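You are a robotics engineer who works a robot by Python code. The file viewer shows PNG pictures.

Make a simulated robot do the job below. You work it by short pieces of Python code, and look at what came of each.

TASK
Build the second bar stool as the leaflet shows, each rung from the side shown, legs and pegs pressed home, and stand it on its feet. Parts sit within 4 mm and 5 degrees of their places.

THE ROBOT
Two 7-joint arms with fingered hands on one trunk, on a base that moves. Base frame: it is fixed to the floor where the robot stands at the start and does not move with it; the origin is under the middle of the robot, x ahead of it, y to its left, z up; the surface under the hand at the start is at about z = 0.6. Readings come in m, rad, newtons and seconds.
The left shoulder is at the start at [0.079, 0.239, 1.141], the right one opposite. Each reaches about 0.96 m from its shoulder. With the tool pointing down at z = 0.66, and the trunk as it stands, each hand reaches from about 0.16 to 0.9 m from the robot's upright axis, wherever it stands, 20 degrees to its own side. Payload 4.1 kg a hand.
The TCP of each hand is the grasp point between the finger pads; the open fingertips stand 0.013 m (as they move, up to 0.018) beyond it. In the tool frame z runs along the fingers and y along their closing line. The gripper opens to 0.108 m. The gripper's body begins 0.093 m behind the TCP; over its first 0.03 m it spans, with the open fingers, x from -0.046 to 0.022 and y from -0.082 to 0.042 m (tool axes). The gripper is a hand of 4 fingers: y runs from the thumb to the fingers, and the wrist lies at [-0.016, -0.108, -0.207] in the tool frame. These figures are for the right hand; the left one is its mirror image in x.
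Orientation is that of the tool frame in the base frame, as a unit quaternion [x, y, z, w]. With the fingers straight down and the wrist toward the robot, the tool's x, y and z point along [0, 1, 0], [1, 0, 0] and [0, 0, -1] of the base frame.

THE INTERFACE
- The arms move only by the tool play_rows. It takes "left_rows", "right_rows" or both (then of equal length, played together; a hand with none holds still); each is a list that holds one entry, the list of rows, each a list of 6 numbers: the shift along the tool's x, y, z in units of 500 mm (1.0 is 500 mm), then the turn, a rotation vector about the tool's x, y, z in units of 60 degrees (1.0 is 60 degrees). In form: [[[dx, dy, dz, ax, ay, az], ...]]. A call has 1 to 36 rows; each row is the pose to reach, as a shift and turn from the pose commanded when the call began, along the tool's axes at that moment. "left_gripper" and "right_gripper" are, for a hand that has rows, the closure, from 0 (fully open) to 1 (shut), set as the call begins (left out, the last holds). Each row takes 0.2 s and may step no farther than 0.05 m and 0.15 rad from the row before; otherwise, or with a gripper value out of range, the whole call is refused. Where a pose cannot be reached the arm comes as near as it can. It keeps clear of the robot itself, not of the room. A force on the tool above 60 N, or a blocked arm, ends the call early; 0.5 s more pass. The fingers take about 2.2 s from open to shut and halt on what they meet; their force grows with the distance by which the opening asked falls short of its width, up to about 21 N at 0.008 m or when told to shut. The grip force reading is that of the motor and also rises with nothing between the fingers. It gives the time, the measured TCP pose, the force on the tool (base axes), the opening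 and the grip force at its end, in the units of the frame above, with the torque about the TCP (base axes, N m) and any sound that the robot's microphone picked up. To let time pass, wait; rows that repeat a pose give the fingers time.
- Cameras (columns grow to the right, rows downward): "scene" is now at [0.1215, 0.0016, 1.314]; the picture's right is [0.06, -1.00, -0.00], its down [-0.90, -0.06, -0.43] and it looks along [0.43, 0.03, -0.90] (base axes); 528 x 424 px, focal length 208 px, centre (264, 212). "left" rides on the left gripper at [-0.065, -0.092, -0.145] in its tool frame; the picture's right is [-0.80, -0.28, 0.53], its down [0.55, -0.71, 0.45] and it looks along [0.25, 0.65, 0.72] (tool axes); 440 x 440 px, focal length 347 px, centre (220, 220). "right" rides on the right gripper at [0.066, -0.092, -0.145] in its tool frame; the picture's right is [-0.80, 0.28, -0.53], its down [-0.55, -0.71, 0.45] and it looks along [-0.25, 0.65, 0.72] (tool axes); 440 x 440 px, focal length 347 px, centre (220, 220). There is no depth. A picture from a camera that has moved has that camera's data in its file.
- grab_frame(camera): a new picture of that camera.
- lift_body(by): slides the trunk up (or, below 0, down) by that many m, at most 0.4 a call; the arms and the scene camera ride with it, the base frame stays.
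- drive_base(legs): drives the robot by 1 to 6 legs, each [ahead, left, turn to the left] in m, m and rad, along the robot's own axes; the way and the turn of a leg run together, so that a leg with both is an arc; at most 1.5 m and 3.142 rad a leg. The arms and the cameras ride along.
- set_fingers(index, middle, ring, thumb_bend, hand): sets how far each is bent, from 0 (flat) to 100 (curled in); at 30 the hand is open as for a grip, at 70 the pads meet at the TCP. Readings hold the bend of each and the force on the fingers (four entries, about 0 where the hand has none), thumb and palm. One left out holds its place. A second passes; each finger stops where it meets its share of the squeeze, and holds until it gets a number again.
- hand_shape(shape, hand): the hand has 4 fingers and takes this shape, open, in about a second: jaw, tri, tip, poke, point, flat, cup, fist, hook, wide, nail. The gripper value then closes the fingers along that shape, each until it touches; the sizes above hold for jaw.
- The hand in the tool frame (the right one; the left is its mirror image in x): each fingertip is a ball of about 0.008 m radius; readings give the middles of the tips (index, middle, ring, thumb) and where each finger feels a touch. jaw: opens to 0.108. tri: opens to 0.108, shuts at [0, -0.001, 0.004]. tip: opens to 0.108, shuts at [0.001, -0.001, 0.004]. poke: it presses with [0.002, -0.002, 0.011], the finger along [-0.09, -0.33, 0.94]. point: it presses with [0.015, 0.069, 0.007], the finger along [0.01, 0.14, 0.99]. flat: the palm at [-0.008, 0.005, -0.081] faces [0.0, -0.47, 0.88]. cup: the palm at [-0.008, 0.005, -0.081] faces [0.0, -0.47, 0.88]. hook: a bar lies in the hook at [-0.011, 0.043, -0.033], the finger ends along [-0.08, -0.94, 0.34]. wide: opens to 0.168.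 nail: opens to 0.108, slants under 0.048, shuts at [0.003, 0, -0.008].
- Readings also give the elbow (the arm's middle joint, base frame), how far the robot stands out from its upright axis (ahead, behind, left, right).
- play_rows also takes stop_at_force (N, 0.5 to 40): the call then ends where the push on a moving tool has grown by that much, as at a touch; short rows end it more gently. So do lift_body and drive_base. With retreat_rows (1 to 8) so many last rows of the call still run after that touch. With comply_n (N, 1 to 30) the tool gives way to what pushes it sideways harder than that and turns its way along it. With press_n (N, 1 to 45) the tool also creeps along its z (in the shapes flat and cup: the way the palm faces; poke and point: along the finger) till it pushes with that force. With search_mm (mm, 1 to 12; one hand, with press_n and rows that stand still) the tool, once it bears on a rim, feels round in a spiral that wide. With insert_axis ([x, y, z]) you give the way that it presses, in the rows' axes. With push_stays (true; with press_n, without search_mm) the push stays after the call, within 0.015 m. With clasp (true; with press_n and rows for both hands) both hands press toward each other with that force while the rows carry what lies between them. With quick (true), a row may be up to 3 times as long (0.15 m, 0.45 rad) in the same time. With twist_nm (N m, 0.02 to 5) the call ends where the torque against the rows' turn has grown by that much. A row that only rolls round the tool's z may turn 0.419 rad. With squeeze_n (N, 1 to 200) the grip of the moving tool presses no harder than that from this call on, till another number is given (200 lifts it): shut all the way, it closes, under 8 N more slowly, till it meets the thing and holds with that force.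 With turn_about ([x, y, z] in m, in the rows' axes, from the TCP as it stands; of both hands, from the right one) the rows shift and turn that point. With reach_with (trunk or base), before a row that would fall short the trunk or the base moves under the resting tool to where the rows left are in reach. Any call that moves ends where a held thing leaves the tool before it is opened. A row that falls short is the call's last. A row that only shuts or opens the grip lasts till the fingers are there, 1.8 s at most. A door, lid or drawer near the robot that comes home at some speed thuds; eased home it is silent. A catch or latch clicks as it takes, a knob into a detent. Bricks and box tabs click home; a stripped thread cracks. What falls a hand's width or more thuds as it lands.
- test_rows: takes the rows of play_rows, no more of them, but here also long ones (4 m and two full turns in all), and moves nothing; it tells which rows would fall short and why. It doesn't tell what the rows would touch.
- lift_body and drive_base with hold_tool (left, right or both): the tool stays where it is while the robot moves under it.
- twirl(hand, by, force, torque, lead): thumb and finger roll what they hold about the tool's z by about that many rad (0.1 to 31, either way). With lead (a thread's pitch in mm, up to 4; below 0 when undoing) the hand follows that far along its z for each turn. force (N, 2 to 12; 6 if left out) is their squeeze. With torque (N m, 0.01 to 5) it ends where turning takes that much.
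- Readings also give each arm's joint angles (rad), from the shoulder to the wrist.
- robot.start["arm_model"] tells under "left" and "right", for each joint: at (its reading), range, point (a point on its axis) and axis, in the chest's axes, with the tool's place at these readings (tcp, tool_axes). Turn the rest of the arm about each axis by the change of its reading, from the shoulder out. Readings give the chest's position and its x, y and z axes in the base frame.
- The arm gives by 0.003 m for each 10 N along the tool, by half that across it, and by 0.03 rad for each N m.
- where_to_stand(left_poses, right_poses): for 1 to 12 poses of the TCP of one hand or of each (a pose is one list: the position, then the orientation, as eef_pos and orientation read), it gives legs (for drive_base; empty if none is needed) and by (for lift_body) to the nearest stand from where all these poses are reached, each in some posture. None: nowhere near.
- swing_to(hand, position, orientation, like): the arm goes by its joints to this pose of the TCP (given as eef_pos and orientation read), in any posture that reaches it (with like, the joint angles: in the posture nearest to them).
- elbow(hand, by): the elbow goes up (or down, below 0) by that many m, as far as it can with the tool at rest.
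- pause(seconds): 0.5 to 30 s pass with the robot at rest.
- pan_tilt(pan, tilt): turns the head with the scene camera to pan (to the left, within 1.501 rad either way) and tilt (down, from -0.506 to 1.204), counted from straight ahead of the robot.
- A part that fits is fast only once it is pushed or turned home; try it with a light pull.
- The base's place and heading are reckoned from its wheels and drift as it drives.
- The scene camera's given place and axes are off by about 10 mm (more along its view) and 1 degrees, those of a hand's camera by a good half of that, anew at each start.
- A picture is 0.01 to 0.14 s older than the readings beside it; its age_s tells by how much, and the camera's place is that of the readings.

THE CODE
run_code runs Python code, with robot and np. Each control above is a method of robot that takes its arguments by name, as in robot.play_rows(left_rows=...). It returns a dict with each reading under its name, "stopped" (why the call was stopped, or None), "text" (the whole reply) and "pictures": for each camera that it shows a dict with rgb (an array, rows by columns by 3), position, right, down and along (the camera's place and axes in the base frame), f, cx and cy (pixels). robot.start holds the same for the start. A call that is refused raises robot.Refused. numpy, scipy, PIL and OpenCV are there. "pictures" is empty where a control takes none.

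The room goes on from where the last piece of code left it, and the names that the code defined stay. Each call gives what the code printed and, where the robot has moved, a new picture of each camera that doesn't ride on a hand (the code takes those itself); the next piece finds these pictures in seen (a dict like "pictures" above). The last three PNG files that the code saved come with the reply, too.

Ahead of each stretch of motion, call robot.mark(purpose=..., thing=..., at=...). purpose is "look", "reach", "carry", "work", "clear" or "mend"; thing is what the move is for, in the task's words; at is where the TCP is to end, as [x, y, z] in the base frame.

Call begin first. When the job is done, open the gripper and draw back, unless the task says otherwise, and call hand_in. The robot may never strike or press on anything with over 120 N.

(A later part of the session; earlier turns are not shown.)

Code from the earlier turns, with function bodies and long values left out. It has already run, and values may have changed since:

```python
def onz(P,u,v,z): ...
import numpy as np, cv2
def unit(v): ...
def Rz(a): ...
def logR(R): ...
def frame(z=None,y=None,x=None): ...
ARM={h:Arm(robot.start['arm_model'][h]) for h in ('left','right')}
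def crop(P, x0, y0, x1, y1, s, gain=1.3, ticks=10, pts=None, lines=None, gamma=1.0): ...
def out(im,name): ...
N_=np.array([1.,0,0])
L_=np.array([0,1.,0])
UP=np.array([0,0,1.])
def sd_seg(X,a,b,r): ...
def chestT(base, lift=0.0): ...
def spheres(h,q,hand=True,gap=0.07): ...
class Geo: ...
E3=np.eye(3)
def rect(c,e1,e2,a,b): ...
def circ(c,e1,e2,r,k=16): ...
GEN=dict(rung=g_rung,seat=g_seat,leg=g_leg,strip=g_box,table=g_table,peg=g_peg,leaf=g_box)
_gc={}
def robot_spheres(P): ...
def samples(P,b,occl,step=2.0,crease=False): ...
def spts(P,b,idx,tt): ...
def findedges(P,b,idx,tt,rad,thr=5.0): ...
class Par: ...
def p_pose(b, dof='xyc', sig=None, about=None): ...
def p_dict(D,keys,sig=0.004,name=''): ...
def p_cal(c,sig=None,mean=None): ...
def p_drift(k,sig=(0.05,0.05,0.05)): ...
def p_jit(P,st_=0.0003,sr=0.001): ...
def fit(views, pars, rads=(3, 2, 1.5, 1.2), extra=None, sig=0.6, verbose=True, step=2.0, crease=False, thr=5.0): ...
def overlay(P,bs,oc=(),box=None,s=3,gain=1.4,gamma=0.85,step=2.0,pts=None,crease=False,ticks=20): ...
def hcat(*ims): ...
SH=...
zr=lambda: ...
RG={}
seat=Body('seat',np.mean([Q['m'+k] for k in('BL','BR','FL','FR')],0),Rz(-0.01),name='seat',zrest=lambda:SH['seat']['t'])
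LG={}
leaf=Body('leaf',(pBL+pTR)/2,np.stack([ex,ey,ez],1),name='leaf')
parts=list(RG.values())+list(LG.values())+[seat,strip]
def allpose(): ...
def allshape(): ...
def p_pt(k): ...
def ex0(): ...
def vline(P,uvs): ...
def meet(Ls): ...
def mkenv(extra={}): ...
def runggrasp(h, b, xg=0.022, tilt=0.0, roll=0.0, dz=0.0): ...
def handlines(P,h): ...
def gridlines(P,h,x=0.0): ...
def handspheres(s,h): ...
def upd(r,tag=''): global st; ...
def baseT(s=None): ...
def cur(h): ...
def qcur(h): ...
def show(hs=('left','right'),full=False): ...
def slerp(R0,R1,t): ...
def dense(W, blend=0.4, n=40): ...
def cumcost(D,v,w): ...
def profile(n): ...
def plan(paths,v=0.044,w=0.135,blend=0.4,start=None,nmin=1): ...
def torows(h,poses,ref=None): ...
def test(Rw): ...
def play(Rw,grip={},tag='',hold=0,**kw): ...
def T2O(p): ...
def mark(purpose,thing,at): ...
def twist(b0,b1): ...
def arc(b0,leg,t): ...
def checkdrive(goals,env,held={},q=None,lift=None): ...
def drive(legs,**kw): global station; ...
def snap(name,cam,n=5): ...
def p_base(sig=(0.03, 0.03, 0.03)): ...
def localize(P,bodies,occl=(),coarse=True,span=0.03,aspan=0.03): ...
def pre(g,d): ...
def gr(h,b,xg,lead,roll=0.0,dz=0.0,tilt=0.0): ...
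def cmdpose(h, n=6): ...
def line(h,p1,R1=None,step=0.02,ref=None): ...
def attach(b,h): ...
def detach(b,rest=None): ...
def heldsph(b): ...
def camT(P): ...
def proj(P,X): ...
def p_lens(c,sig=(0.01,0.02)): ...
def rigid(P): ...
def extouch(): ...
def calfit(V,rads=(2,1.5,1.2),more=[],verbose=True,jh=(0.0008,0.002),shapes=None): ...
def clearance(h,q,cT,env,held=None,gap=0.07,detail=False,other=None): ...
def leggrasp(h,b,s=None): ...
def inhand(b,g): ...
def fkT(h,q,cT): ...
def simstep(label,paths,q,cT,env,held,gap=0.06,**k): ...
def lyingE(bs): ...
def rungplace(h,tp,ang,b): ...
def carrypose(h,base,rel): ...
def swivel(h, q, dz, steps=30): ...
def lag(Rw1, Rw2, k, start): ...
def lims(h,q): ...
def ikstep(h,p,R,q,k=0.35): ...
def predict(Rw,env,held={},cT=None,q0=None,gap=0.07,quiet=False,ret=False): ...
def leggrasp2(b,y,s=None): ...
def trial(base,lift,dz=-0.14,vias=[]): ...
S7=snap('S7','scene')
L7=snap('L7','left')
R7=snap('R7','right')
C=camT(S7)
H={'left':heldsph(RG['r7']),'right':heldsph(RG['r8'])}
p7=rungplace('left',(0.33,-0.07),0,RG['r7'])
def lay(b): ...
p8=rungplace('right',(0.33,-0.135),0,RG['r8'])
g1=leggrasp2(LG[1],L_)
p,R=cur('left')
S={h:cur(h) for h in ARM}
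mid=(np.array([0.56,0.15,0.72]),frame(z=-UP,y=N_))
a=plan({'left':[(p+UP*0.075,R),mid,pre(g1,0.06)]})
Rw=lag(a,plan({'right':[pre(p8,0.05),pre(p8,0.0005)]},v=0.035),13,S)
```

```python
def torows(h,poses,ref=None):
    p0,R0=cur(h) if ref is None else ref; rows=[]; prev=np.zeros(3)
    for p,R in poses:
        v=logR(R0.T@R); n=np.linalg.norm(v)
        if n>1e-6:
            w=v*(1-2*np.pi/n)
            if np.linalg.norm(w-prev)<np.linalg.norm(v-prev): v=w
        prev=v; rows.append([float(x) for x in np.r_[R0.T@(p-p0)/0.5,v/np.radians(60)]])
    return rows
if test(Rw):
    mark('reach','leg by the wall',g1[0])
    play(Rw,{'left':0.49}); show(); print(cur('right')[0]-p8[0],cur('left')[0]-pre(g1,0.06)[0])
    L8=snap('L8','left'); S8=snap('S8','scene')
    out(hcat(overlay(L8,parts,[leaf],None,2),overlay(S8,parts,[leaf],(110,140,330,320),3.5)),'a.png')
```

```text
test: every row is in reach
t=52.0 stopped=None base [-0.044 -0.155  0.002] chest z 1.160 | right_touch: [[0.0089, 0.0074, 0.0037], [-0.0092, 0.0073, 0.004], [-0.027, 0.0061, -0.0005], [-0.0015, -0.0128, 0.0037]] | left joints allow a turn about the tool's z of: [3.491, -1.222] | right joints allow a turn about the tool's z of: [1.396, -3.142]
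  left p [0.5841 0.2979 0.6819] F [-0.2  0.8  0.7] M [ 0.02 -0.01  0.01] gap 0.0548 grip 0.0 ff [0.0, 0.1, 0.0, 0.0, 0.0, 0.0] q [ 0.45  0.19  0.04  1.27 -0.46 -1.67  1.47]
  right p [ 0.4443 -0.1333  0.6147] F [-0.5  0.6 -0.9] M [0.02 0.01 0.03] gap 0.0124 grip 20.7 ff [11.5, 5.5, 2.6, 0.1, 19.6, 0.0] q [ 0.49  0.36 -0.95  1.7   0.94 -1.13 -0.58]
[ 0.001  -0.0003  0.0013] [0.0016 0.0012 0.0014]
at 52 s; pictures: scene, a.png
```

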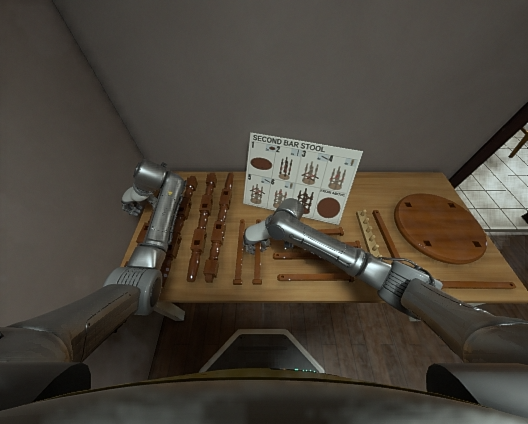

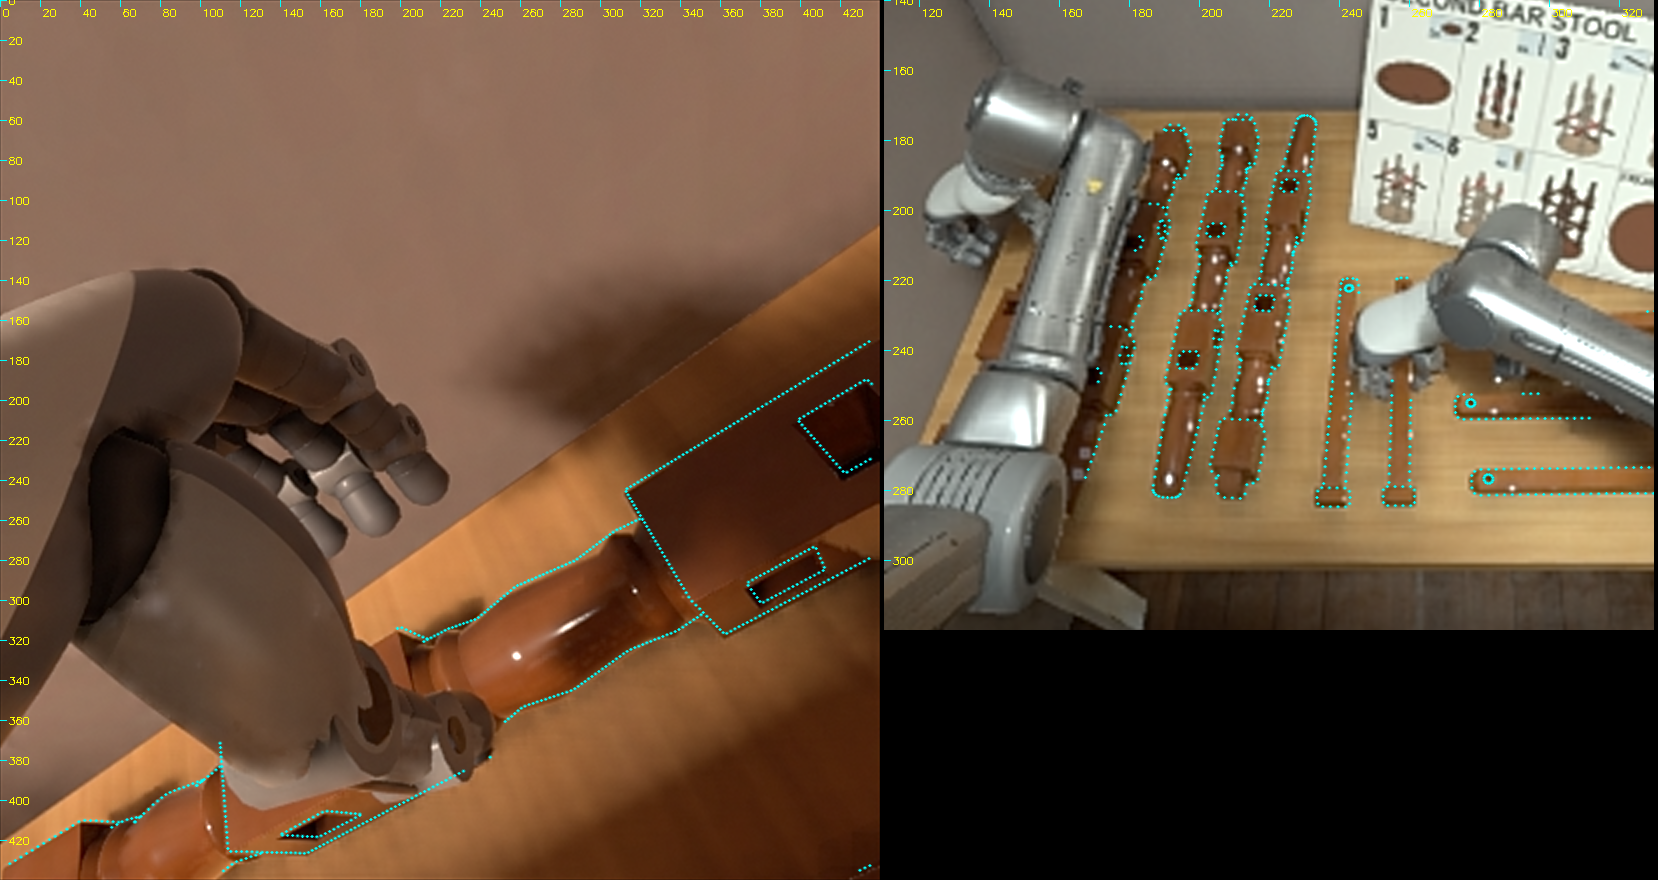

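```python
fit([(L8,[LG[1]],[])],[p_pose(LG[1],'xyc',sig=[.002,.002,.005],about=[0,0,0.25])],rads=(3,2,1.5))
def legflat(P,b,s0,s1,res=0.00015,gain=2.0):
    C=camT(P); p,R=b.pose(P); d=R[:,2]; v=C['position']-p; v=unit(v-d*(v@d)); e=np.cross(d,v)
    ss=np.arange(s0,s1,res); rr=np.arange(-0.03,0.03,res); X=p+ss[None,:,None]*d+rr[:,None,None]*e
    uv=proj(C,X.reshape(-1,3)).reshape(len(rr),len(ss),2).astype(np.float32)-0.5
    im=np.ascontiguousarray((255*np.clip(cv2.remap(P['rgbf'],uv[...,0],uv[...,1],cv2.INTER_CUBIC)*gain/255,0,1)**0.8).astype(np.uint8))
    for s in np.arange(np.ceil(s0*100)/100,s1,0.01):
        c=int((s-s0)/res); im[::6,c]=(0,255,255); cv2.putText(im,'%d'%round(s*1000),(c+2,12),0,0.4,(255,255,0),1)
    for r in (-0.02,-0.015,0.015,0.02): im[int((r+0.03)/res),::6]=(0,255,255)
    return im
out(np.vstack([legflat(L8,LG[1],0.17,0.37),legflat(L7,LG[4],-0.03,0.17)[:,:1334]]),'a.png')
```

```text
L8 n=439 med=0.33
   leg1:xyc [-1.1 -1.  -2.9] +- [0.1 0.  0.3]
at 52 s; pictures: a.png
```

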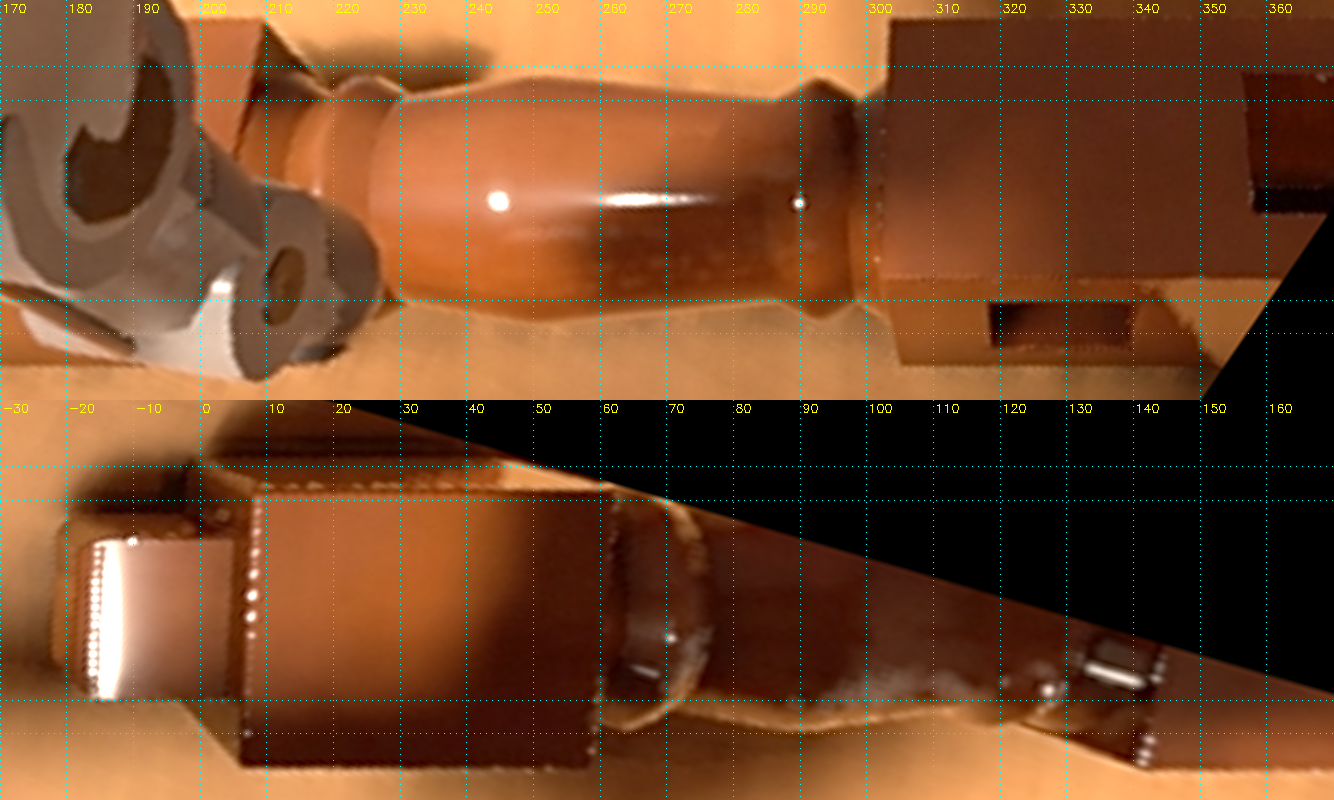

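```python
def g_leg(S):
    g=Geo(); X,Y,Z=E3; b=S['b']
    def box(z0,z1,w,**k): g.loft([rect([0,0,z0],X,Y,w,w),rect([0,0,z1],X,Y,w,w)],**k)
    def rev(pr,**k): g.loft([circ([0,0,z],X,Y,r,16) for z,r in pr],smooth=True,**k)
    w=S['tw']; g.loft([rect([0,0,-S['tl']],X,Y,w-0.005,w-0.005),rect([0,0,-S['tl']+0.003],X,Y,w,w),rect([0,0,0],X,Y,w,w)],caps=(True,False)); box(0,S['z1'],b)
    lo=S['lo']; hi=S['hi']; D=S['D']; e=S['e']
    for d in (0,D):
        box(lo-e+d,hi+e+d,b)
        for sg in (1,-1):
            g.mark(rect([sg*b/2,0,hi+d],Y,Z,S['m'],S['m']),sg*X); g.mark(rect([0,sg*b/2,lo+d],X,Z,S['m'],S['m']),sg*Y)
    for z0,z1 in ((S['z1'],lo-e),(hi+e,lo-e+D)):
        rev([(z0+(z1-z0)*t,r) for t,r in ((0,0.019),(0.062,0.0157),(0.117,0.018),(0.173,S['r2']),(0.40,S['r3']),(0.81,S['r4']),(0.877,0.0178),(0.944,0.0153),(1,0.019))],caps=(False,False))
    z0=hi+e+D
    rev([(z0,S['r6']),(z0+0.012,S['f0']),(S['H']-0.003,S['f1']),(S['H'],S['f1']-0.002)],caps=(False,True))
    return g.done()
GEN['leg']=g_leg; SH['leg'].update(r2=0.0153,r3=0.0181,r4=0.015,tl=0.020); _gc.clear()
lay(RG['r8']); H={}
def leggrasp2(b,y,s):
    p,R=b.pose(); d=R[:,2]; Q=frame(z=-UP,x=d)
    if Q[:,1]@y<0: Q=frame(z=-UP,x=-d)
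    return p+d*s+UP*0.003+Q[:,1]*0.002,Q
g1=leggrasp2(LG[1],L_,0.254); g4=leggrasp2(LG[4],L_,0.25)
p,R=cur('right'); S={h:cur(h) for h in ARM}
a=plan({'right':[(p+UP*0.075,R),pre(g4,0.06)]}); a['right']=[S['right']]*3+a['right']
Rw=lag(a,plan({'left':[g1]},v=0.018),5,S)
predict(Rw,mkenv(lyingE(LG.values())),H,gap=0.055)
if test(Rw):
    mark('reach','the two outer legs',g4[0])
    play(Rw,{'right':0.49}); show(); print(cur('left')[0]-g1[0],cur('right')[0]-pre(g4,0.06)[0])
    L9=snap('L9','left'); R9=snap('R9','right')
    fit([(R9,[LG[4]],[LG[3]])],[p_pose(LG[4],'xyc',sig=[.002,.002,.005],about=[0,0,0.25])],rads=(3,2,1.5))
    fit([(L9,[LG[1]],[])],[p_pose(LG[1],'xyc',sig=[.002,.002,.005],about=[0,0,0.25])],rads=(3,2,1.5))
    out(hcat(overlay(L9,parts,[leaf],None,1.8),overlay(R9,parts,[leaf],None,1.8)),'a.png')
```

```text
right rows 12 err 0.000/0.00 margin 0.39 qend [ 0.94 -0.02 -0.88  0.98  1.11 -1.03 -0.68] other:fing@11=0.017
  left rows 12 err 0.000/0.00 margin 0.34 qend [ 0.47  0.15  0.08  1.07 -0.52 -1.5   1.54] leg1:palm@10=0.041 other:wr@11=0.017
  test: every row is in reach
t=57.0 stopped=None base [-0.044 -0.155  0.002] chest z 1.157 | left joints allow a turn about the tool's z of: [2.967, -0.873] | right joints allow a turn about the tool's z of: [1.047, -0.349]
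  left p [0.5844 0.2966 0.6226] F [-0.3 -0.1  0. ] M [0.04 0.   0.02] gap 0.0548 grip 0.1 ff [0.0, 0.0, 0.1, 0.1, 0.1, 0.0] q [ 0.44  0.18  0.02  1.11 -0.47 -1.53  1.57]
  right p [0.5919 0.0178 0.683 ] F [ 0.6 -0.8 -0.3] M [-0.   -0.01  0.01] gap 0.0552 grip 0.0 ff [0.0, 0.1, 0.0, 0.0, 0.0, 0.0] q [ 0.93 -0.01 -0.88  1.01  1.09 -1.04 -0.66]
[-0.0031 -0.0007  0.0011] [ 0.0002 -0.0016  0.0015]
R9 n=456 med=0.55
   leg4:xyc [-1.3 -1.8  3.1] +- [0.1 0.  0.4]
L9 n=528 med=0.40
   leg1:xyc [ 1.   0.8 -0.5] +- [0.  0.  0.3]
at 57 s; pictures: scene, a.png
```

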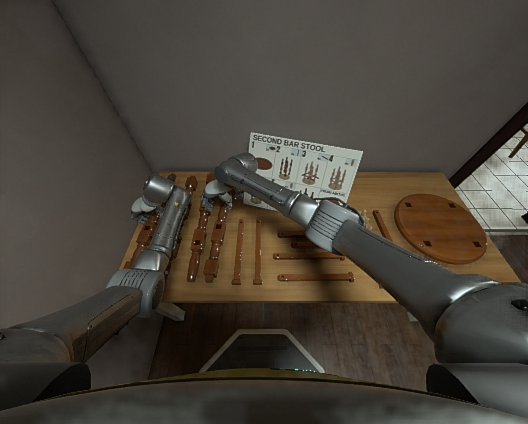

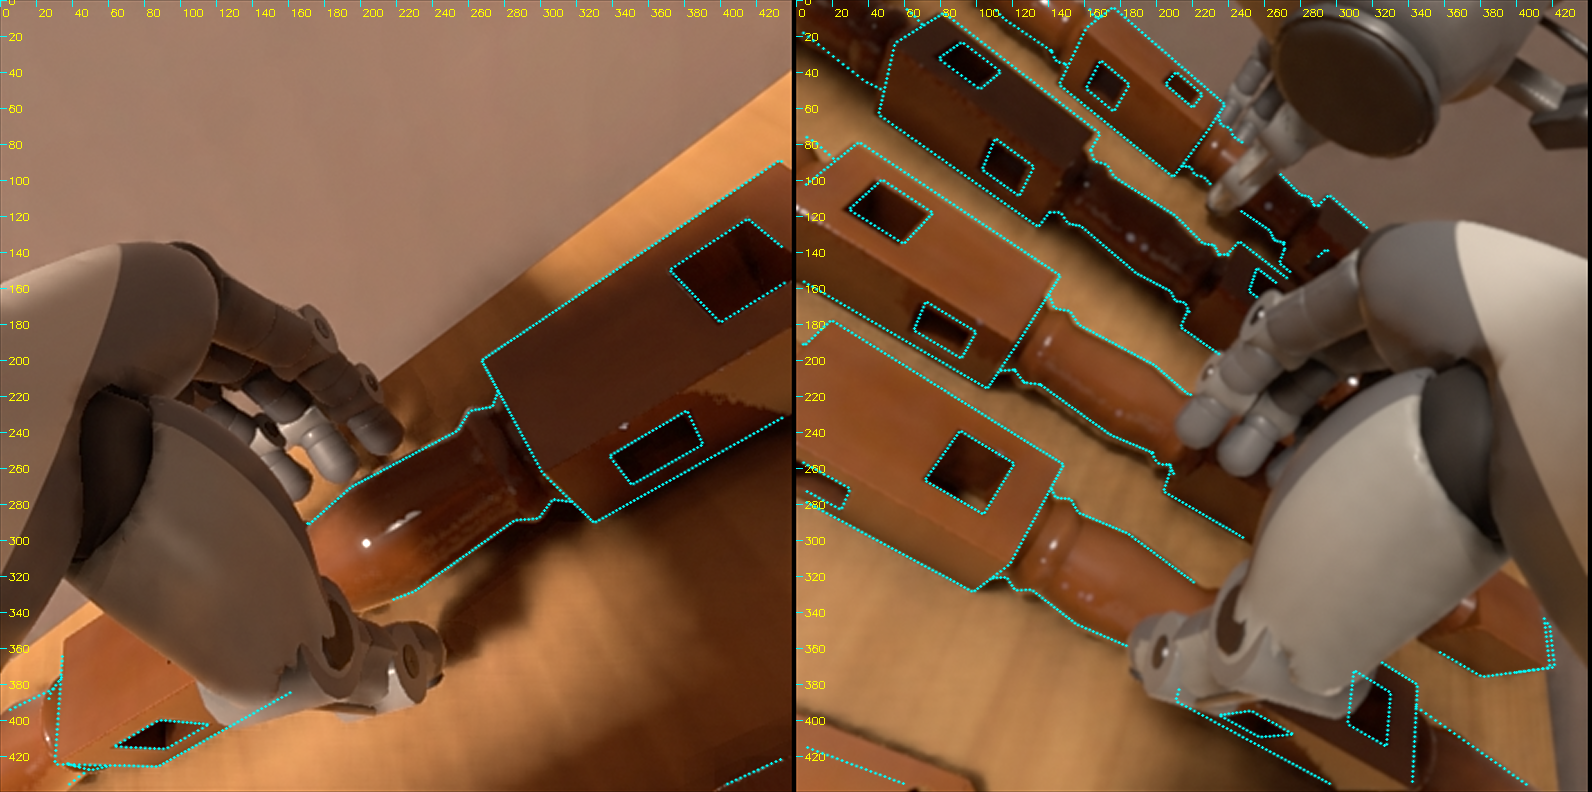

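```python
g1=leggrasp2(LG[1],L_,0.253); g4=leggrasp2(LG[4],L_,0.25); g4=(g4[0]-UP*0.001,g4[1])
a=plan({'right':[g4]},v=0.02); n=len(a['right']); a['left']=line('left',g1[0],g1[1],0.002); a['left']+=[a['left'][-1]]*(n-len(a['left']))
predict(a,mkenv(),{},gap=0.055)
if test(a):
    play(a,{'left':1.0}); show(); print(cur('right')[0]-g4[0])
    play({'right':[(g4[0],g4[1])]},{'right':1.0},hold=6); show(full=True)
    L10=snap('L10','left'); R10=snap('R10','right')
    for k,h,P in ((1,'left',L10),(4,'right',R10)):
        attach(LG[k],h); fit([(rigid(P),[LG[k]],[])],[p_pose(LG[k],'xyzabc',sig=[.003,.003,.003,.05,.02,.02],about=[0,0,0.25])],rads=(5,3,2,1.5))
        print(LG[k].t+LG[k].R[:,2]*0.25,LG[k].R)
    out(hcat(overlay(L10,[LG[1]],[leaf],None,1.8),overlay(R10,[LG[4]],[leaf],None,1.8)),'a.png')
```

```text
right rows 5 err 0.000/0.00 margin 0.32 qend [ 0.96 -0.08 -0.93  0.74  1.22 -0.9  -0.86] other:fing@0=0.022
  left rows 5 err 0.000/0.00 margin 0.48 qend [ 0.46  0.18  0.02  1.09 -0.47 -1.52  1.57] other:wr@0=0.022
  test: every row is in reach
t=58.5 stopped=None base [-0.044 -0.155  0.002] chest z 1.157 | left_touch: [[-0.0089, 0.0139, 0.0028], [0.0102, 0.0143, 0.0022], [0.0283, 0.0151, -0.0004], [0.0018, -0.0212, 0.0024]] | right_touch: [None, None, [-0.0294, 0.0561, -0.0203], None] | left joints allow a turn about the tool's z of: [2.967, -0.873] | right joints allow a turn about the tool's z of: [1.396, 0.0]
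  left p [0.5877 0.2978 0.6203] F [-0.3 -0.7 -0.1] M [ 0.05  0.02 -0.02] gap 0.0308 grip 20.6 ff [4.1, 0.7, 1.4, 0.0, 6.8, 0.0] q [ 0.46  0.18  0.03  1.08 -0.46 -1.52  1.57]
  right p [0.5908 0.0188 0.6191] F [ 0.6 -0.9  1.3] M [ 0.04 -0.01 -0.06] gap 0.0552 grip 0.2 ff [0.0, 0.2, 1.5, 0.0, 0.0, 0.0] q [ 1.   -0.04 -1.09  0.76  1.36 -0.82 -0.81]
[ 0.0004  0.0012 -0.0014]
t=61.1 stopped=None base [-0.044 -0.155  0.002] chest z 1.159 | left_mean force: [0.05, -0.05, -0.04] | left_touch: [[-0.0073, 0.0151, 0.0028], [0.0098, 0.0149, 0.0034], [0.0276, 0.0158, -0.0014], [0.0019, -0.0217, 0.0004]] | right_mean force: [-0.03, -0.05, 0.0] | right_touch: [[0.0086, 0.0168, 0.0024], [-0.009, 0.0163, 0.0019], [-0.0283, 0.0169, -0.0009], [-0.0021, -0.0187, 0.0009]] | right joints allow a turn about the tool's z of: [1.396, 0.0]
  left p [0.5877 0.2979 0.6199] F [0.4 0.2 0.3] M [ 0.01 -0.03 -0.04] gap 0.0267 grip 20.4 ff [12.1, 5.2, 2.9, 0.0, 20.3, 0.1] q [ 0.45  0.18  0.03  1.09 -0.46 -1.52  1.57]
     tips [[-0.0076, 0.0192, 0.0042], [0.0101, 0.0203, 0.0039], [0.0274, 0.0211, 0.0001], [0.0025, -0.0259, 0.0027]] bend [61.0, 61.0, 60.0, 56.0]
  right p [0.5883 0.0182 0.6198] F [-0.2 -0.6 -0.2] M [-0.    0.01  0.04] gap 0.0291 grip 20.7 ff [10.5, 5.7, 4.0, 0.0, 20.0, 0.1] q [ 1.   -0.03 -1.13  0.79  1.38 -0.81 -0.78]
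     tips [[0.0069, 0.0212, 0.004], [-0.0098, 0.0205, 0.004], [-0.0283, 0.0213, 0.0002], [-0.0022, -0.024, 0.0034]] bend [60.0, 60.0, 60.0, 57.0]
L10h n=551 med=0.33
   leg1:xyzabc [ 0.6 -0.8 -0.9 11.  -2.2 -9.4] +- [0.  0.  0.1 2.1 0.7 0.5]
[ 0.0039 -0.0025  0.0004] [[ 0.0034 -0.0071 -1.    ]
 [ 0.005  -1.      0.0072]
 [-1.     -0.0051 -0.0033]]
R10h n=553 med=0.23
   leg4:xyzabc [ 1.9  0.7 -3.1 -4.5  1.2 19.3] +- [0.  0.1 0.1 1.6 0.7 0.5]
[-0.0002 -0.0018 -0.0018] [[-0.0051  0.0198 -0.9998]
 [-0.0053 -0.9998 -0.0197]
 [-1.      0.0052  0.0052]]
at 61 s; pictures: scene, a.png
```

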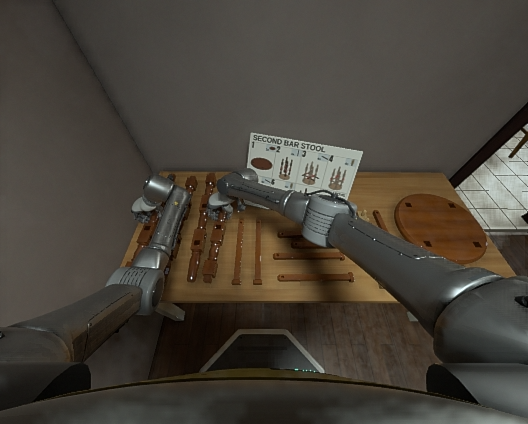

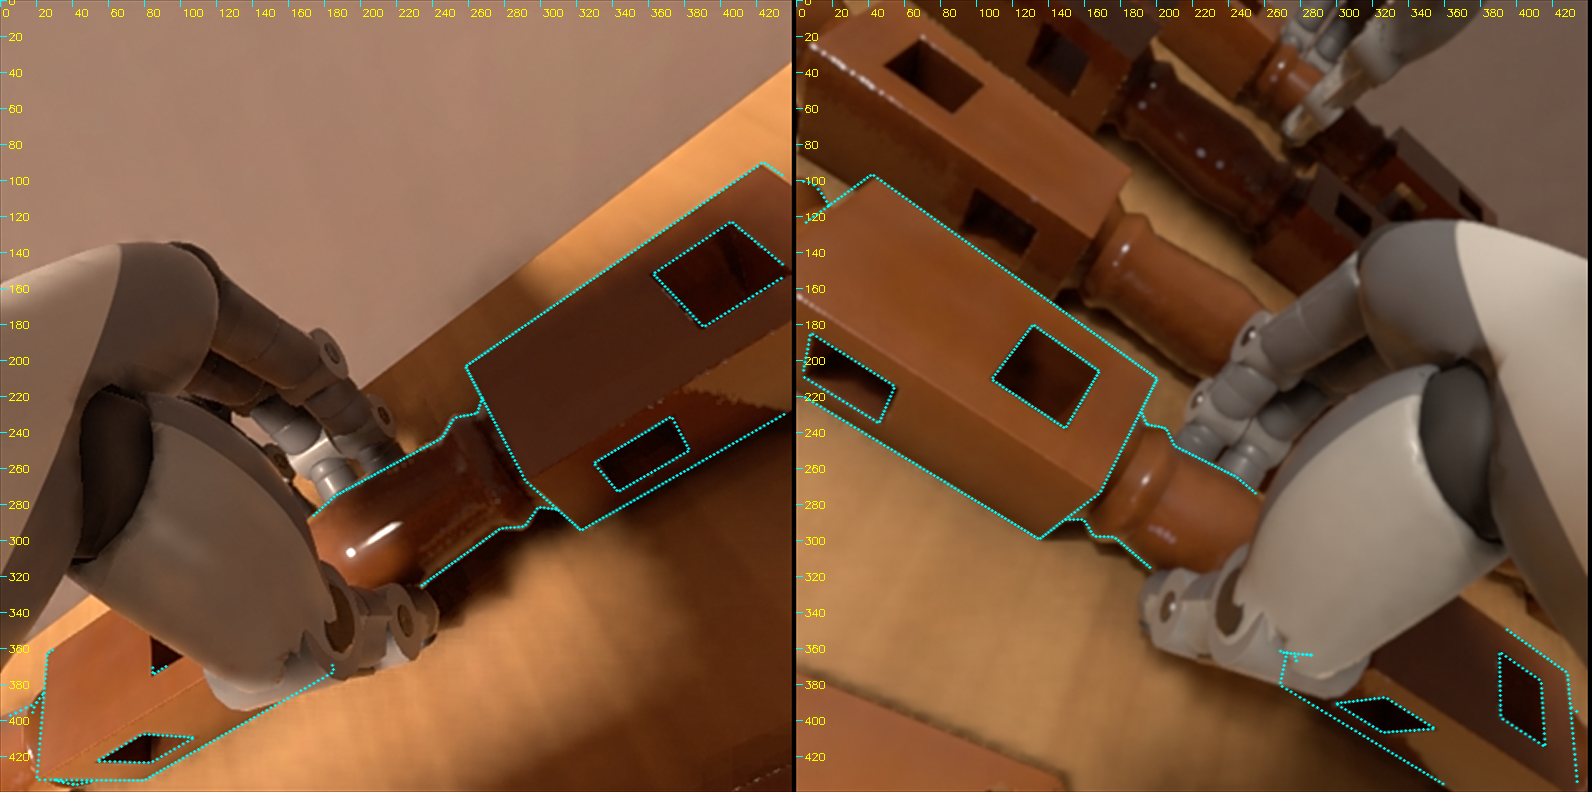

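```python
H={'left':heldsph(LG[1]),'right':heldsph(LG[4])}
A_=SH['seat']['a']/2
MORT=dict(BL=(1,1),BR=(1,-1),FL=(-1,1),FR=(-1,-1))
def legtarget(name,dz=0.0):
    p,R=seat.pose(); i,j=MORT[name]; return p+R@np.array([i*A_,j*A_,dz]),R
def toolfor(b,p,R,zdir):
    # tool pose that puts held leg b at p, upright, high holes along the seat's y, tool z near zdir
    best_=None
    for s in (1,-1):
        Rb=frame(z=UP,x=s*R[:,1]); Q=Rb@b.R.T
        if best_ is None or Q[:,2]@zdir>best_[1][:,2]@zdir: best_=(p-Q@b.t,Q)
    return best_
def visible(camp,X,q,cT):
    o=[]
    for h in ARM:
        C,r,nm=spheres(h,q[h]); C=C@cT[1].T+cT[0]; o.append((sd_seg(C,camp,X,0)-r).min())
    return min(o)
E=mkenv(); E['table']=(E['table'][0],('fing',)); E.update(lyingE([LG[3],LG[2]]))
pl,Rl=cur('left'); pr,Rr=cur('right')
up1=(np.array([0.53,0.20,0.96]),frame(z=N_,y=L_)); up1=(up1[0],Rz(-0.35)@up1[1])
up4=(np.array([0.52,-0.36,0.95]),frame(z=-L_,y=N_))
S={h:cur(h) for h in ARM}
Rw=lag(plan({'right':[(pr+[-0.01,0,0.09],Rr),(np.array([0.53,-0.08,0.88]),slerp(Rr,frame(z=N_,y=L_),0.65)),up4]},v=0.04,w=0.12),plan({'left':[(pl+[-0.01,0,0.09],Rl),(np.array([0.55,0.26,0.88]),slerp(Rl,frame(z=N_,y=L_),0.65)),up1]},v=0.04,w=0.12),2,S)
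qA=predict(Rw,E,H,gap=0.036); test(Rw)
tBR=toolfor(LG[4],*legtarget('BR',0.035),-L_); tFL=toolfor(LG[1],*legtarget('FL',0.035),-L_); print(tBR,tFL)
for base in ((0.0,-0.60,0.0),(-0.02,-0.68,0.0),(-0.04,-0.75,0.0),(0.0,-0.62,-0.2),(-0.03,-0.7,-0.2),(-0.06,-0.8,-0.1)):
    print('==',base); lift=0.02; cT=chestT(base,lift); checkdrive([base],mkenv(),H,qA,lift); cam=cT[0]+cT[1]@np.array([0.125,0,0.19])
    q=simstep('BR',{'right':[tBR]},qA,cT,mkenv(),H); print('   vis',[round(visible(cam,legtarget('BR',z)[0],q,cT),3) for z in (0,0.08,0.2)])
    q['right']=qcur('right')*0+np.array([0,1.0,0,2.2,1,-1.3,0.6])
    q=simstep('FL',{'left':[tFL]},q,cT,mkenv(),{'left':H['left']}); print('   vis',[round(visible(cam,legtarget('FL',z)[0],q,cT),3) for z in (0,0.08,0.2)])
```

```text
right rows 25 err 0.000/0.00 margin 0.04 qend [ 0.5   0.14 -0.78  1.66 -1.2  -1.9  -0.31] bwall:held@0=0.050 table:held@0=0.012 leaf:held@0=0.051 leg3:held@0=0.015 other:fing@2=0.018
  left rows 25 err 0.000/0.00 margin 0.29 qend [-0.11  0.04  0.02  2.22 -0.45 -0.6   1.99] bwall:held@0=0.053 table:held@0=-0.006 leg2:held@15=0.023 body:elb@14=0.033 other:wr@2=0.018
  test: every row is in reach
(array([ 0.6505, -0.969 ,  0.9146]), array([[-0.0198,  0.9996, -0.0199],
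       [-0.0048, -0.02  , -0.9998],
       [-0.9998, -0.0197,  0.0052]])) (array([ 0.4677, -0.7778,  0.9188]), array([[ 0.0072,  0.9999, -0.0096],
       [ 0.0033, -0.0096, -0.9999],
       [-1.    ,  0.0072, -0.0033]]))
== (0.0, -0.6, 0.0)
legs [[0.044, -0.445, -0.002]] left/leaf:held@1.0=0.069 right/leaf:held@0.3=0.045 base/edge:@1.0=0.079
BR
  right rows 7 err 0.000/0.00 margin 0.18 qend [ 0.44  0.28 -0.46  1.5  -1.1  -1.51 -0.2 ] 
   vis [np.float64(-0.002), np.float64(0.032), np.float64(0.022)]
FL
  left rows 15 err 0.000/0.00 margin 0.22 qend [ 0.16  0.14 -0.93  2.01 -0.09 -0.42  1.85] leaf:held@5=0.049 body:fa@9=0.028
   vis [np.float64(0.055), np.float64(0.047), np.float64(0.002)]
== (-0.02, -0.68, 0.0)
legs [[0.023, -0.525, -0.002]] left/leaf:held@1.0=0.067 right/leaf:held@0.2=0.053 base/edge:@1.0=0.099
BR
  right rows 5 err 0.000/0.00 margin 0.18 qend [ 0.55  0.15 -0.53  1.35 -1.15 -1.58 -0.16] 
   vis [np.float64(0.005), np.float64(0.038), np.float64(0.022)]
FL
  left rows 13 err 0.000/0.00 margin 0.22 qend [ 0.18  0.36 -0.87  2.1   0.04 -0.35  1.89] leaf:held@3=0.053 body:elb@0=0.039
   vis [np.float64(0.077), np.float64(0.052), np.float64(0.012)]
== (-0.04, -0.75, 0.0)
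legs [[0.003, -0.595, -0.002]] left/leaf:held@1.0=0.068 right/leaf:held@0.2=0.056 base/tleg:@1.0=0.094
BR
  right rows 5 err 0.000/0.00 margin 0.18 qend [ 0.65  0.02 -0.54  1.15 -1.19 -1.62 -0.11] 
   vis [np.float64(0.009), np.float64(0.04), np.float64(0.025)]
FL
  left rows 11 err 0.000/0.00 margin 0.23 qend [ 0.19  0.55 -0.81  2.12  0.16 -0.24  1.92] body:elb@0=0.042
   vis [np.float64(0.087), np.float64(0.061), np.float64(0.009)]
== (0.0, -0.62, -0.2)
legs [[0.09, -0.459, -0.202]] left/leaf:held@1.0=-0.012 right/leaf:held@0.2=0.050 base/edge:@1.0=0.079
BR
  right rows 6 err 0.000/0.00 margin 0.19 qend [ 0.6   0.1  -0.63  1.29 -1.1  -1.49 -0.13] 
   vis [np.float64(0.006), np.float64(0.038), np.float64(0.021)]
FL
  left rows 12 err 0.000/0.00 margin 0.22 qend [ 0.    0.25 -0.78  2.15 -0.14 -0.42  1.87] leaf:held@0=-0.011 body:elb@0=0.037
   vis [np.float64(0.072), np.float64(0.047), np.float64(0.008)]
== (-0.03, -0.7, -0.2)
legs [[0.068, -0.542, -0.202]] left/leaf:held@1.0=-0.005 right/leaf:held@0.2=0.055
BR
  right rows 6 err 0.000/0.00 margin 0.18 qend [ 0.73 -0.04 -0.68  1.06 -1.11 -1.55 -0.05] body:up@3=0.060
   vis [np.float64(0.007), np.float64(0.039), np.float64(0.024)]
FL
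  left rows 10 err 0.000/0.00 margin 0.23 qend [-0.    0.48 -0.67  2.21  0.01 -0.32  1.92] leaf:held@0=-0.004 body:elb@0=0.041
   vis [np.float64(0.083), np.float64(0.058), np.float64(0.01)]
== (-0.06, -0.8, -0.1)
legs [[0.016, -0.645, -0.102]] left/leaf:held@0.9=0.044 right/leaf:held@0.1=0.061 base/tleg:@1.0=0.083
BR
  right rows 7 err 0.000/0.00 margin 0.17 qend [ 0.84 -0.16 -0.63  0.81 -1.14 -1.62  0.04] body:up@6=0.051
   vis [np.float64(0.004), np.float64(0.036), np.float64(0.029)]
FL
  left rows 11 err 0.000/0.00 margin 0.25 qend [ 0.09  0.72 -0.67  2.15  0.21 -0.13  1.96] leaf:held@0=0.052 body:elb@0=0.045
   vis [np.float64(0.095), np.float64(0.066), np.float64(0.011)]
at 61 s; pictures: scene
```

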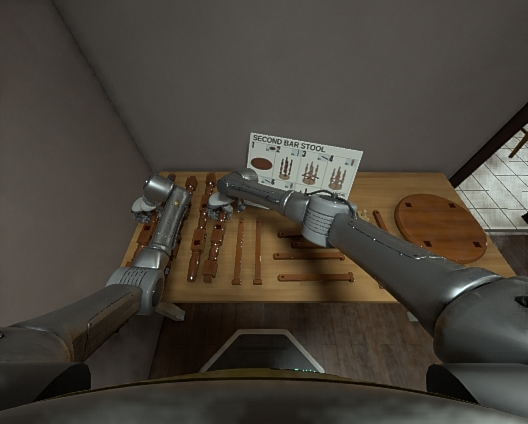

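```python
up1=(np.array([0.53,0.20,0.975]),Rz(-0.35)@frame(z=N_,y=L_))
up4=(np.array([0.53,-0.33,0.955]),Rz(-0.8)@frame(z=N_,y=L_))
Rw=lag(plan({'right':[(pr+[-0.01,0,0.09],Rr),(np.array([0.53,-0.08,0.89]),slerp(Rr,frame(z=N_,y=L_),0.65)),up4]},v=0.04,w=0.12),plan({'left':[(pl+[-0.01,0,0.10],Rl),(np.array([0.55,0.27,0.90]),slerp(Rl,frame(z=N_,y=L_),0.65)),up1]},v=0.04,w=0.12),2,S)
qA=predict(Rw,E,H,gap=0.036)
if test(Rw):
    mark('carry','the two outer legs',up4[0])
    play(Rw,hold=2); show(full=True)
    L11=snap('L11','left'); R11=snap('R11','right'); S11=snap('S11','scene')
    out(hcat(overlay(L11,[LG[1]],[],None,1.8),overlay(R11,[LG[4]],[],None,1.8)),'a.png')
    out(overlay(S11,parts,[leaf],(60,60,420,330),3.5),'b.png')
```

```text
right rows 20 err 0.000/0.00 margin 0.30 qend [ 0.61  0.67 -1.25  2.16 -0.81 -1.64 -0.04] bwall:held@0=0.050 table:held@0=0.012 leaf:held@0=0.051 leg3:held@0=0.015 other:fing@2=0.018
  left rows 20 err 0.000/0.00 margin 0.26 qend [-0.08  0.02  0.04  2.26 -0.4  -0.65  1.91] bwall:held@0=0.053 table:held@0=-0.006 leg2:held@16=0.041 body:elb@16=0.032 other:wr@2=0.018
  test: every row is in reach
t=66.8 stopped=None base [-0.044 -0.155  0.002] chest z 1.160 | left_mean force: [-0.21, -0.01, -3.15] | left_touch: [[-0.009, 0.014, 0.0026], [0.0101, 0.0144, 0.0028], [0.0264, 0.0144, 0.0012], [0.0022, -0.02, 0.0016]] | right_mean force: [-0.25, -0.31, -3.25] | right_touch: [[0.0092, 0.0167, 0.0028], [-0.0088, 0.0163, 0.0016], [-0.0265, 0.0167, -0.0005], [-0.0009, -0.0175, 0.0003]] | left joints allow a turn about the tool's z of: [5.585, -1.745] | right joints allow a turn about the tool's z of: [2.793, -0.873]
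  left p [0.5311 0.1984 0.9753] F [-0.8  0.4 -3.3] M [0.02 0.   0.03] gap 0.0252 grip 20.6 ff [10.6, 6.4, 2.5, 0.0, 18.5, 0.1] q [-0.12  0.21 -0.06  2.22 -0.56 -0.68  2.24]
     tips [[-0.009, 0.0175, 0.0042], [0.0101, 0.0203, 0.0039], [0.0274, 0.0211, 0.0001], [0.0038, -0.0253, 0.0027]] bend [62.0, 61.0, 61.0, 57.0]
  right p [ 0.5301 -0.3329  0.953 ] F [-0.6  0.2 -3.3] M [-0.02  0.01  0.03] gap 0.0275 grip 21.1 ff [11.1, 5.7, 2.3, 0.0, 19.0, 0.0] q [ 0.62  0.67 -1.26  2.16 -0.8  -1.66 -0.04]
     tips [[0.0098, 0.0211, 0.0046], [-0.0092, 0.0219, 0.0041], [-0.0278, 0.0216, -0.0004], [-0.0005, -0.0243, 0.003]] bend [60.0, 60.0, 60.0, 58.0]
at 67 s; pictures: scene, a.png, b.png
```

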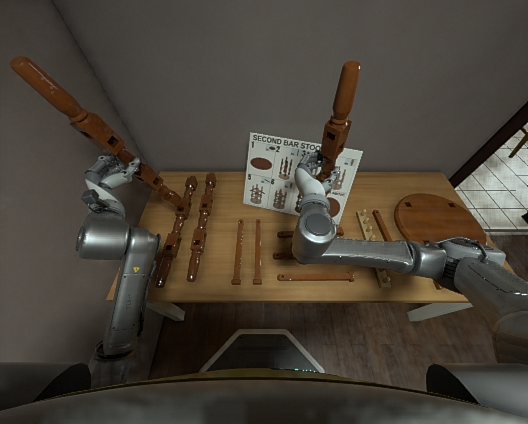

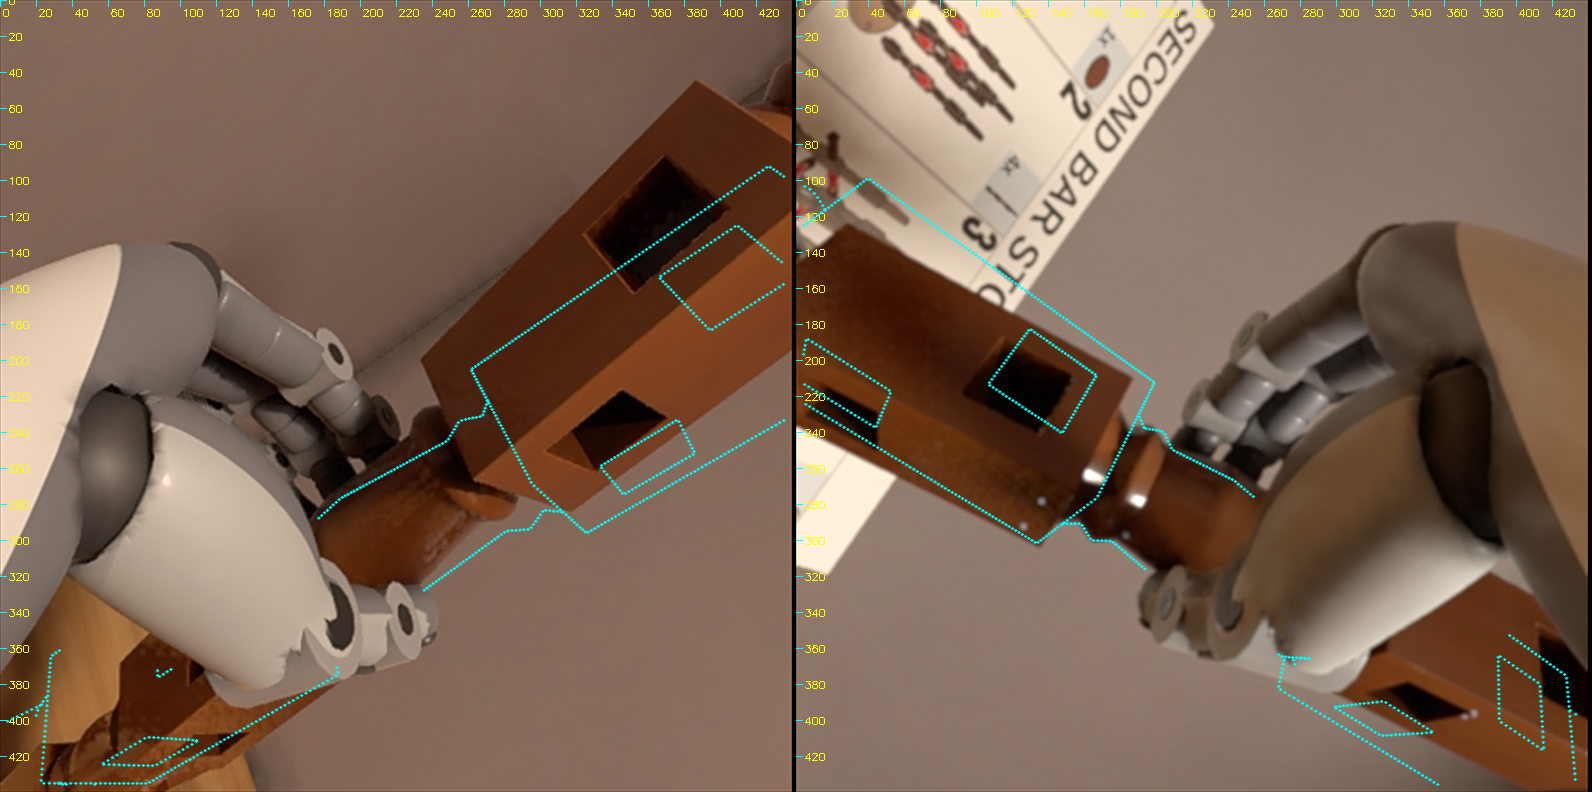

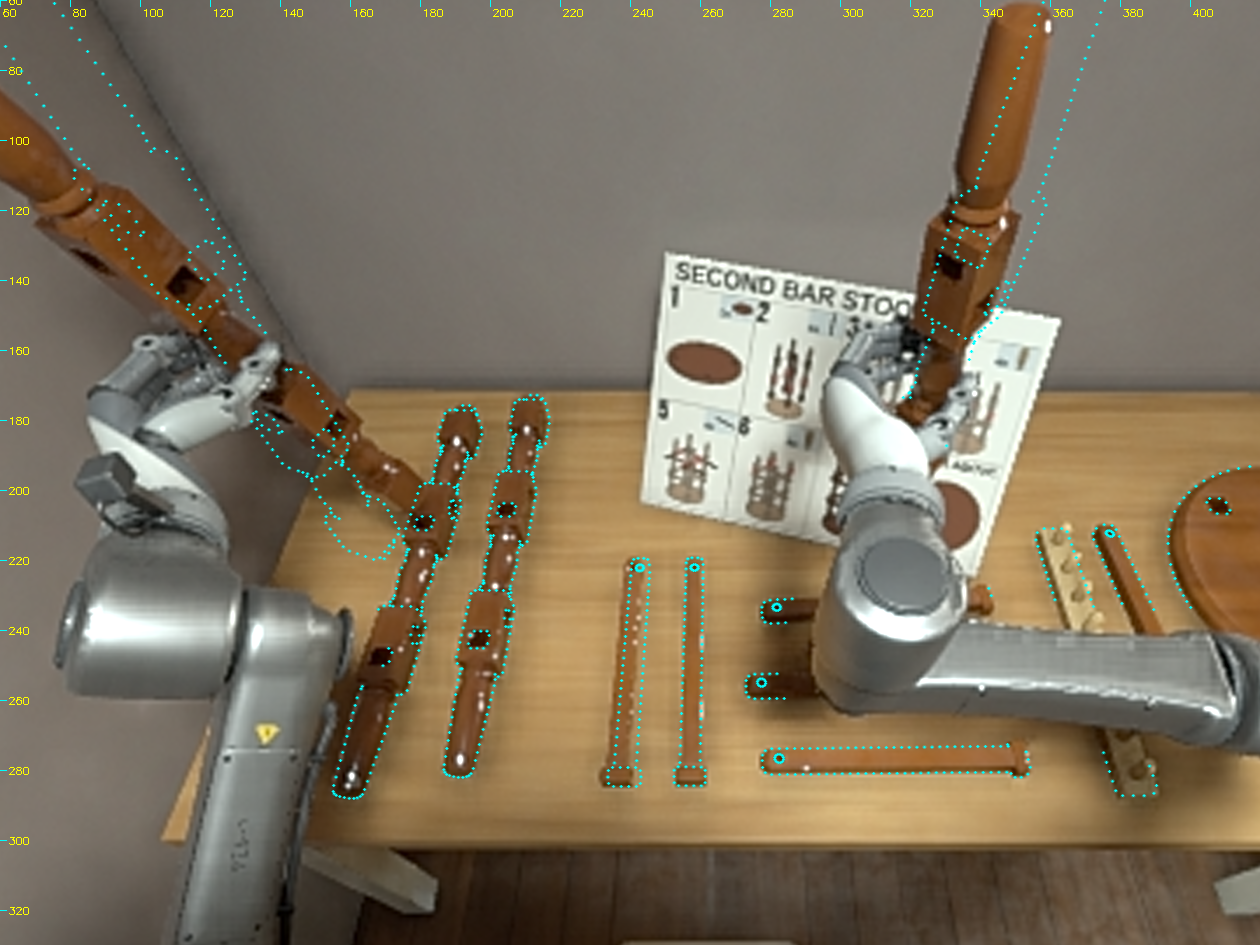

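```python
def edgescore(views,b):
    tot=0;n=0
    for P in views:
        if '_g' not in P:
            f=cv2.GaussianBlur(P['rgbf'],(0,0),1.0 if P['cam']=='scene' else 2.0); P['_g']=(cv2.Sobel(f,cv2.CV_32F,1,0)/8,cv2.Sobel(f,cv2.CV_32F,0,1)/8)
        idx,tt=samples(P,b,[b],4.0)
        if len(idx)<3: continue
        C=camT(P); uv=proj(C,spts(P,b,idx,tt)); tg=proj(C,spts(P,b,idx,tt+0.02))-uv; tg/=np.linalg.norm(tg,axis=1)[:,None]; ui,vi=uv.astype(int).T
        g=np.linalg.norm(-P['_g'][0][vi,ui]*tg[:,1:2]+P['_g'][1][vi,ui]*tg[:,0:1],axis=1); tot+=np.minimum(g,10 if P['cam']=='scene' else 5).sum()*(0.5 if P['cam']=='scene' else 1); n+=len(idx)
    return tot/max(n,1)
def coarse_inhand(b,views,about,rngs):
    pp=p_pose(b,'xyzabc',about=about); x=np.zeros(6); bs=edgescore(views,b)
    for rep in range(2):
        for i,vals in rngs:
            x0=x.copy()
            for v in vals*(1 if rep==0 else 0.4):
                y=x0.copy(); y[i]+=v; pp.put(y); s=edgescore(views,b)
                if s>bs: bs=s; x=y
    pp.put(x); print('coarse',(x*1000).round(0),round(bs,2))
RNG=[(4,np.linspace(-0.5,0.5,41)),(5,np.linspace(-0.15,0.15,13)),(3,np.linspace(-0.3,0.3,13)),(2,np.linspace(-0.01,0.01,11)),(0,np.linspace(-0.01,0.01,11)),(1,np.linspace(-0.004,0.004,5))]
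def legfit(b,views,coarse=False,sig=[.004,.004,.004,.1,.05,.05]):
    if coarse: coarse_inhand(b,views,[0,0,0.25],RNG)
    fit([(P,[b],[]) for P in views],[p_pose(b,'xyzabc',sig=sig,about=[0,0,0.25])],rads=(5,3,2,1.5,1.2))
    print(b.name,'centre',b.t+b.R[:,2]*0.25,'axis',b.R[:,2],'x',b.R[:,0])
legfit(LG[1],[rigid(L11),S11],True); legfit(LG[4],[rigid(R11),S11],True)
out(hcat(overlay(L11,[LG[1]],[],None,1.8),overlay(R11,[LG[4]],[],None,1.8)),'a.png')
out(overlay(S11,[LG[1],LG[4]],[leaf],(0,40,420,260),3.5),'b.png')
```

```text
coarse [   1.    0.   -3.  -10. -265.   10.] 3.91
L11h n=649 med=0.21 | S11 n=187 med=0.48
   leg1:xyzabc [ 0.7  0.9  1.  11.1 11.3  4.6] +- [0.  0.  0.1 1.4 0.4 0.5]
leg1 centre [ 0.0054 -0.0016 -0.0013] axis [-0.9671 -0.0056 -0.2543] x [ 0.2543  0.0084 -0.9671]
coarse [   2.    0.   -4.    0. -185.  -10.] 4.41
R11h n=510 med=0.21 | S11 n=128 med=0.25
   leg4:xyzabc [-0.4  1.8  3.1 -3.5 12.9 -0.2] +- [0.  0.1 0.1 1.8 0.9 0.7]
leg4 centre [ 0.0014 -0.     -0.0027] axis [-0.9861 -0.0102 -0.1661] x [ 0.1662 -0.0096 -0.986 ]
at 67 s; pictures: a.png, b.png
```

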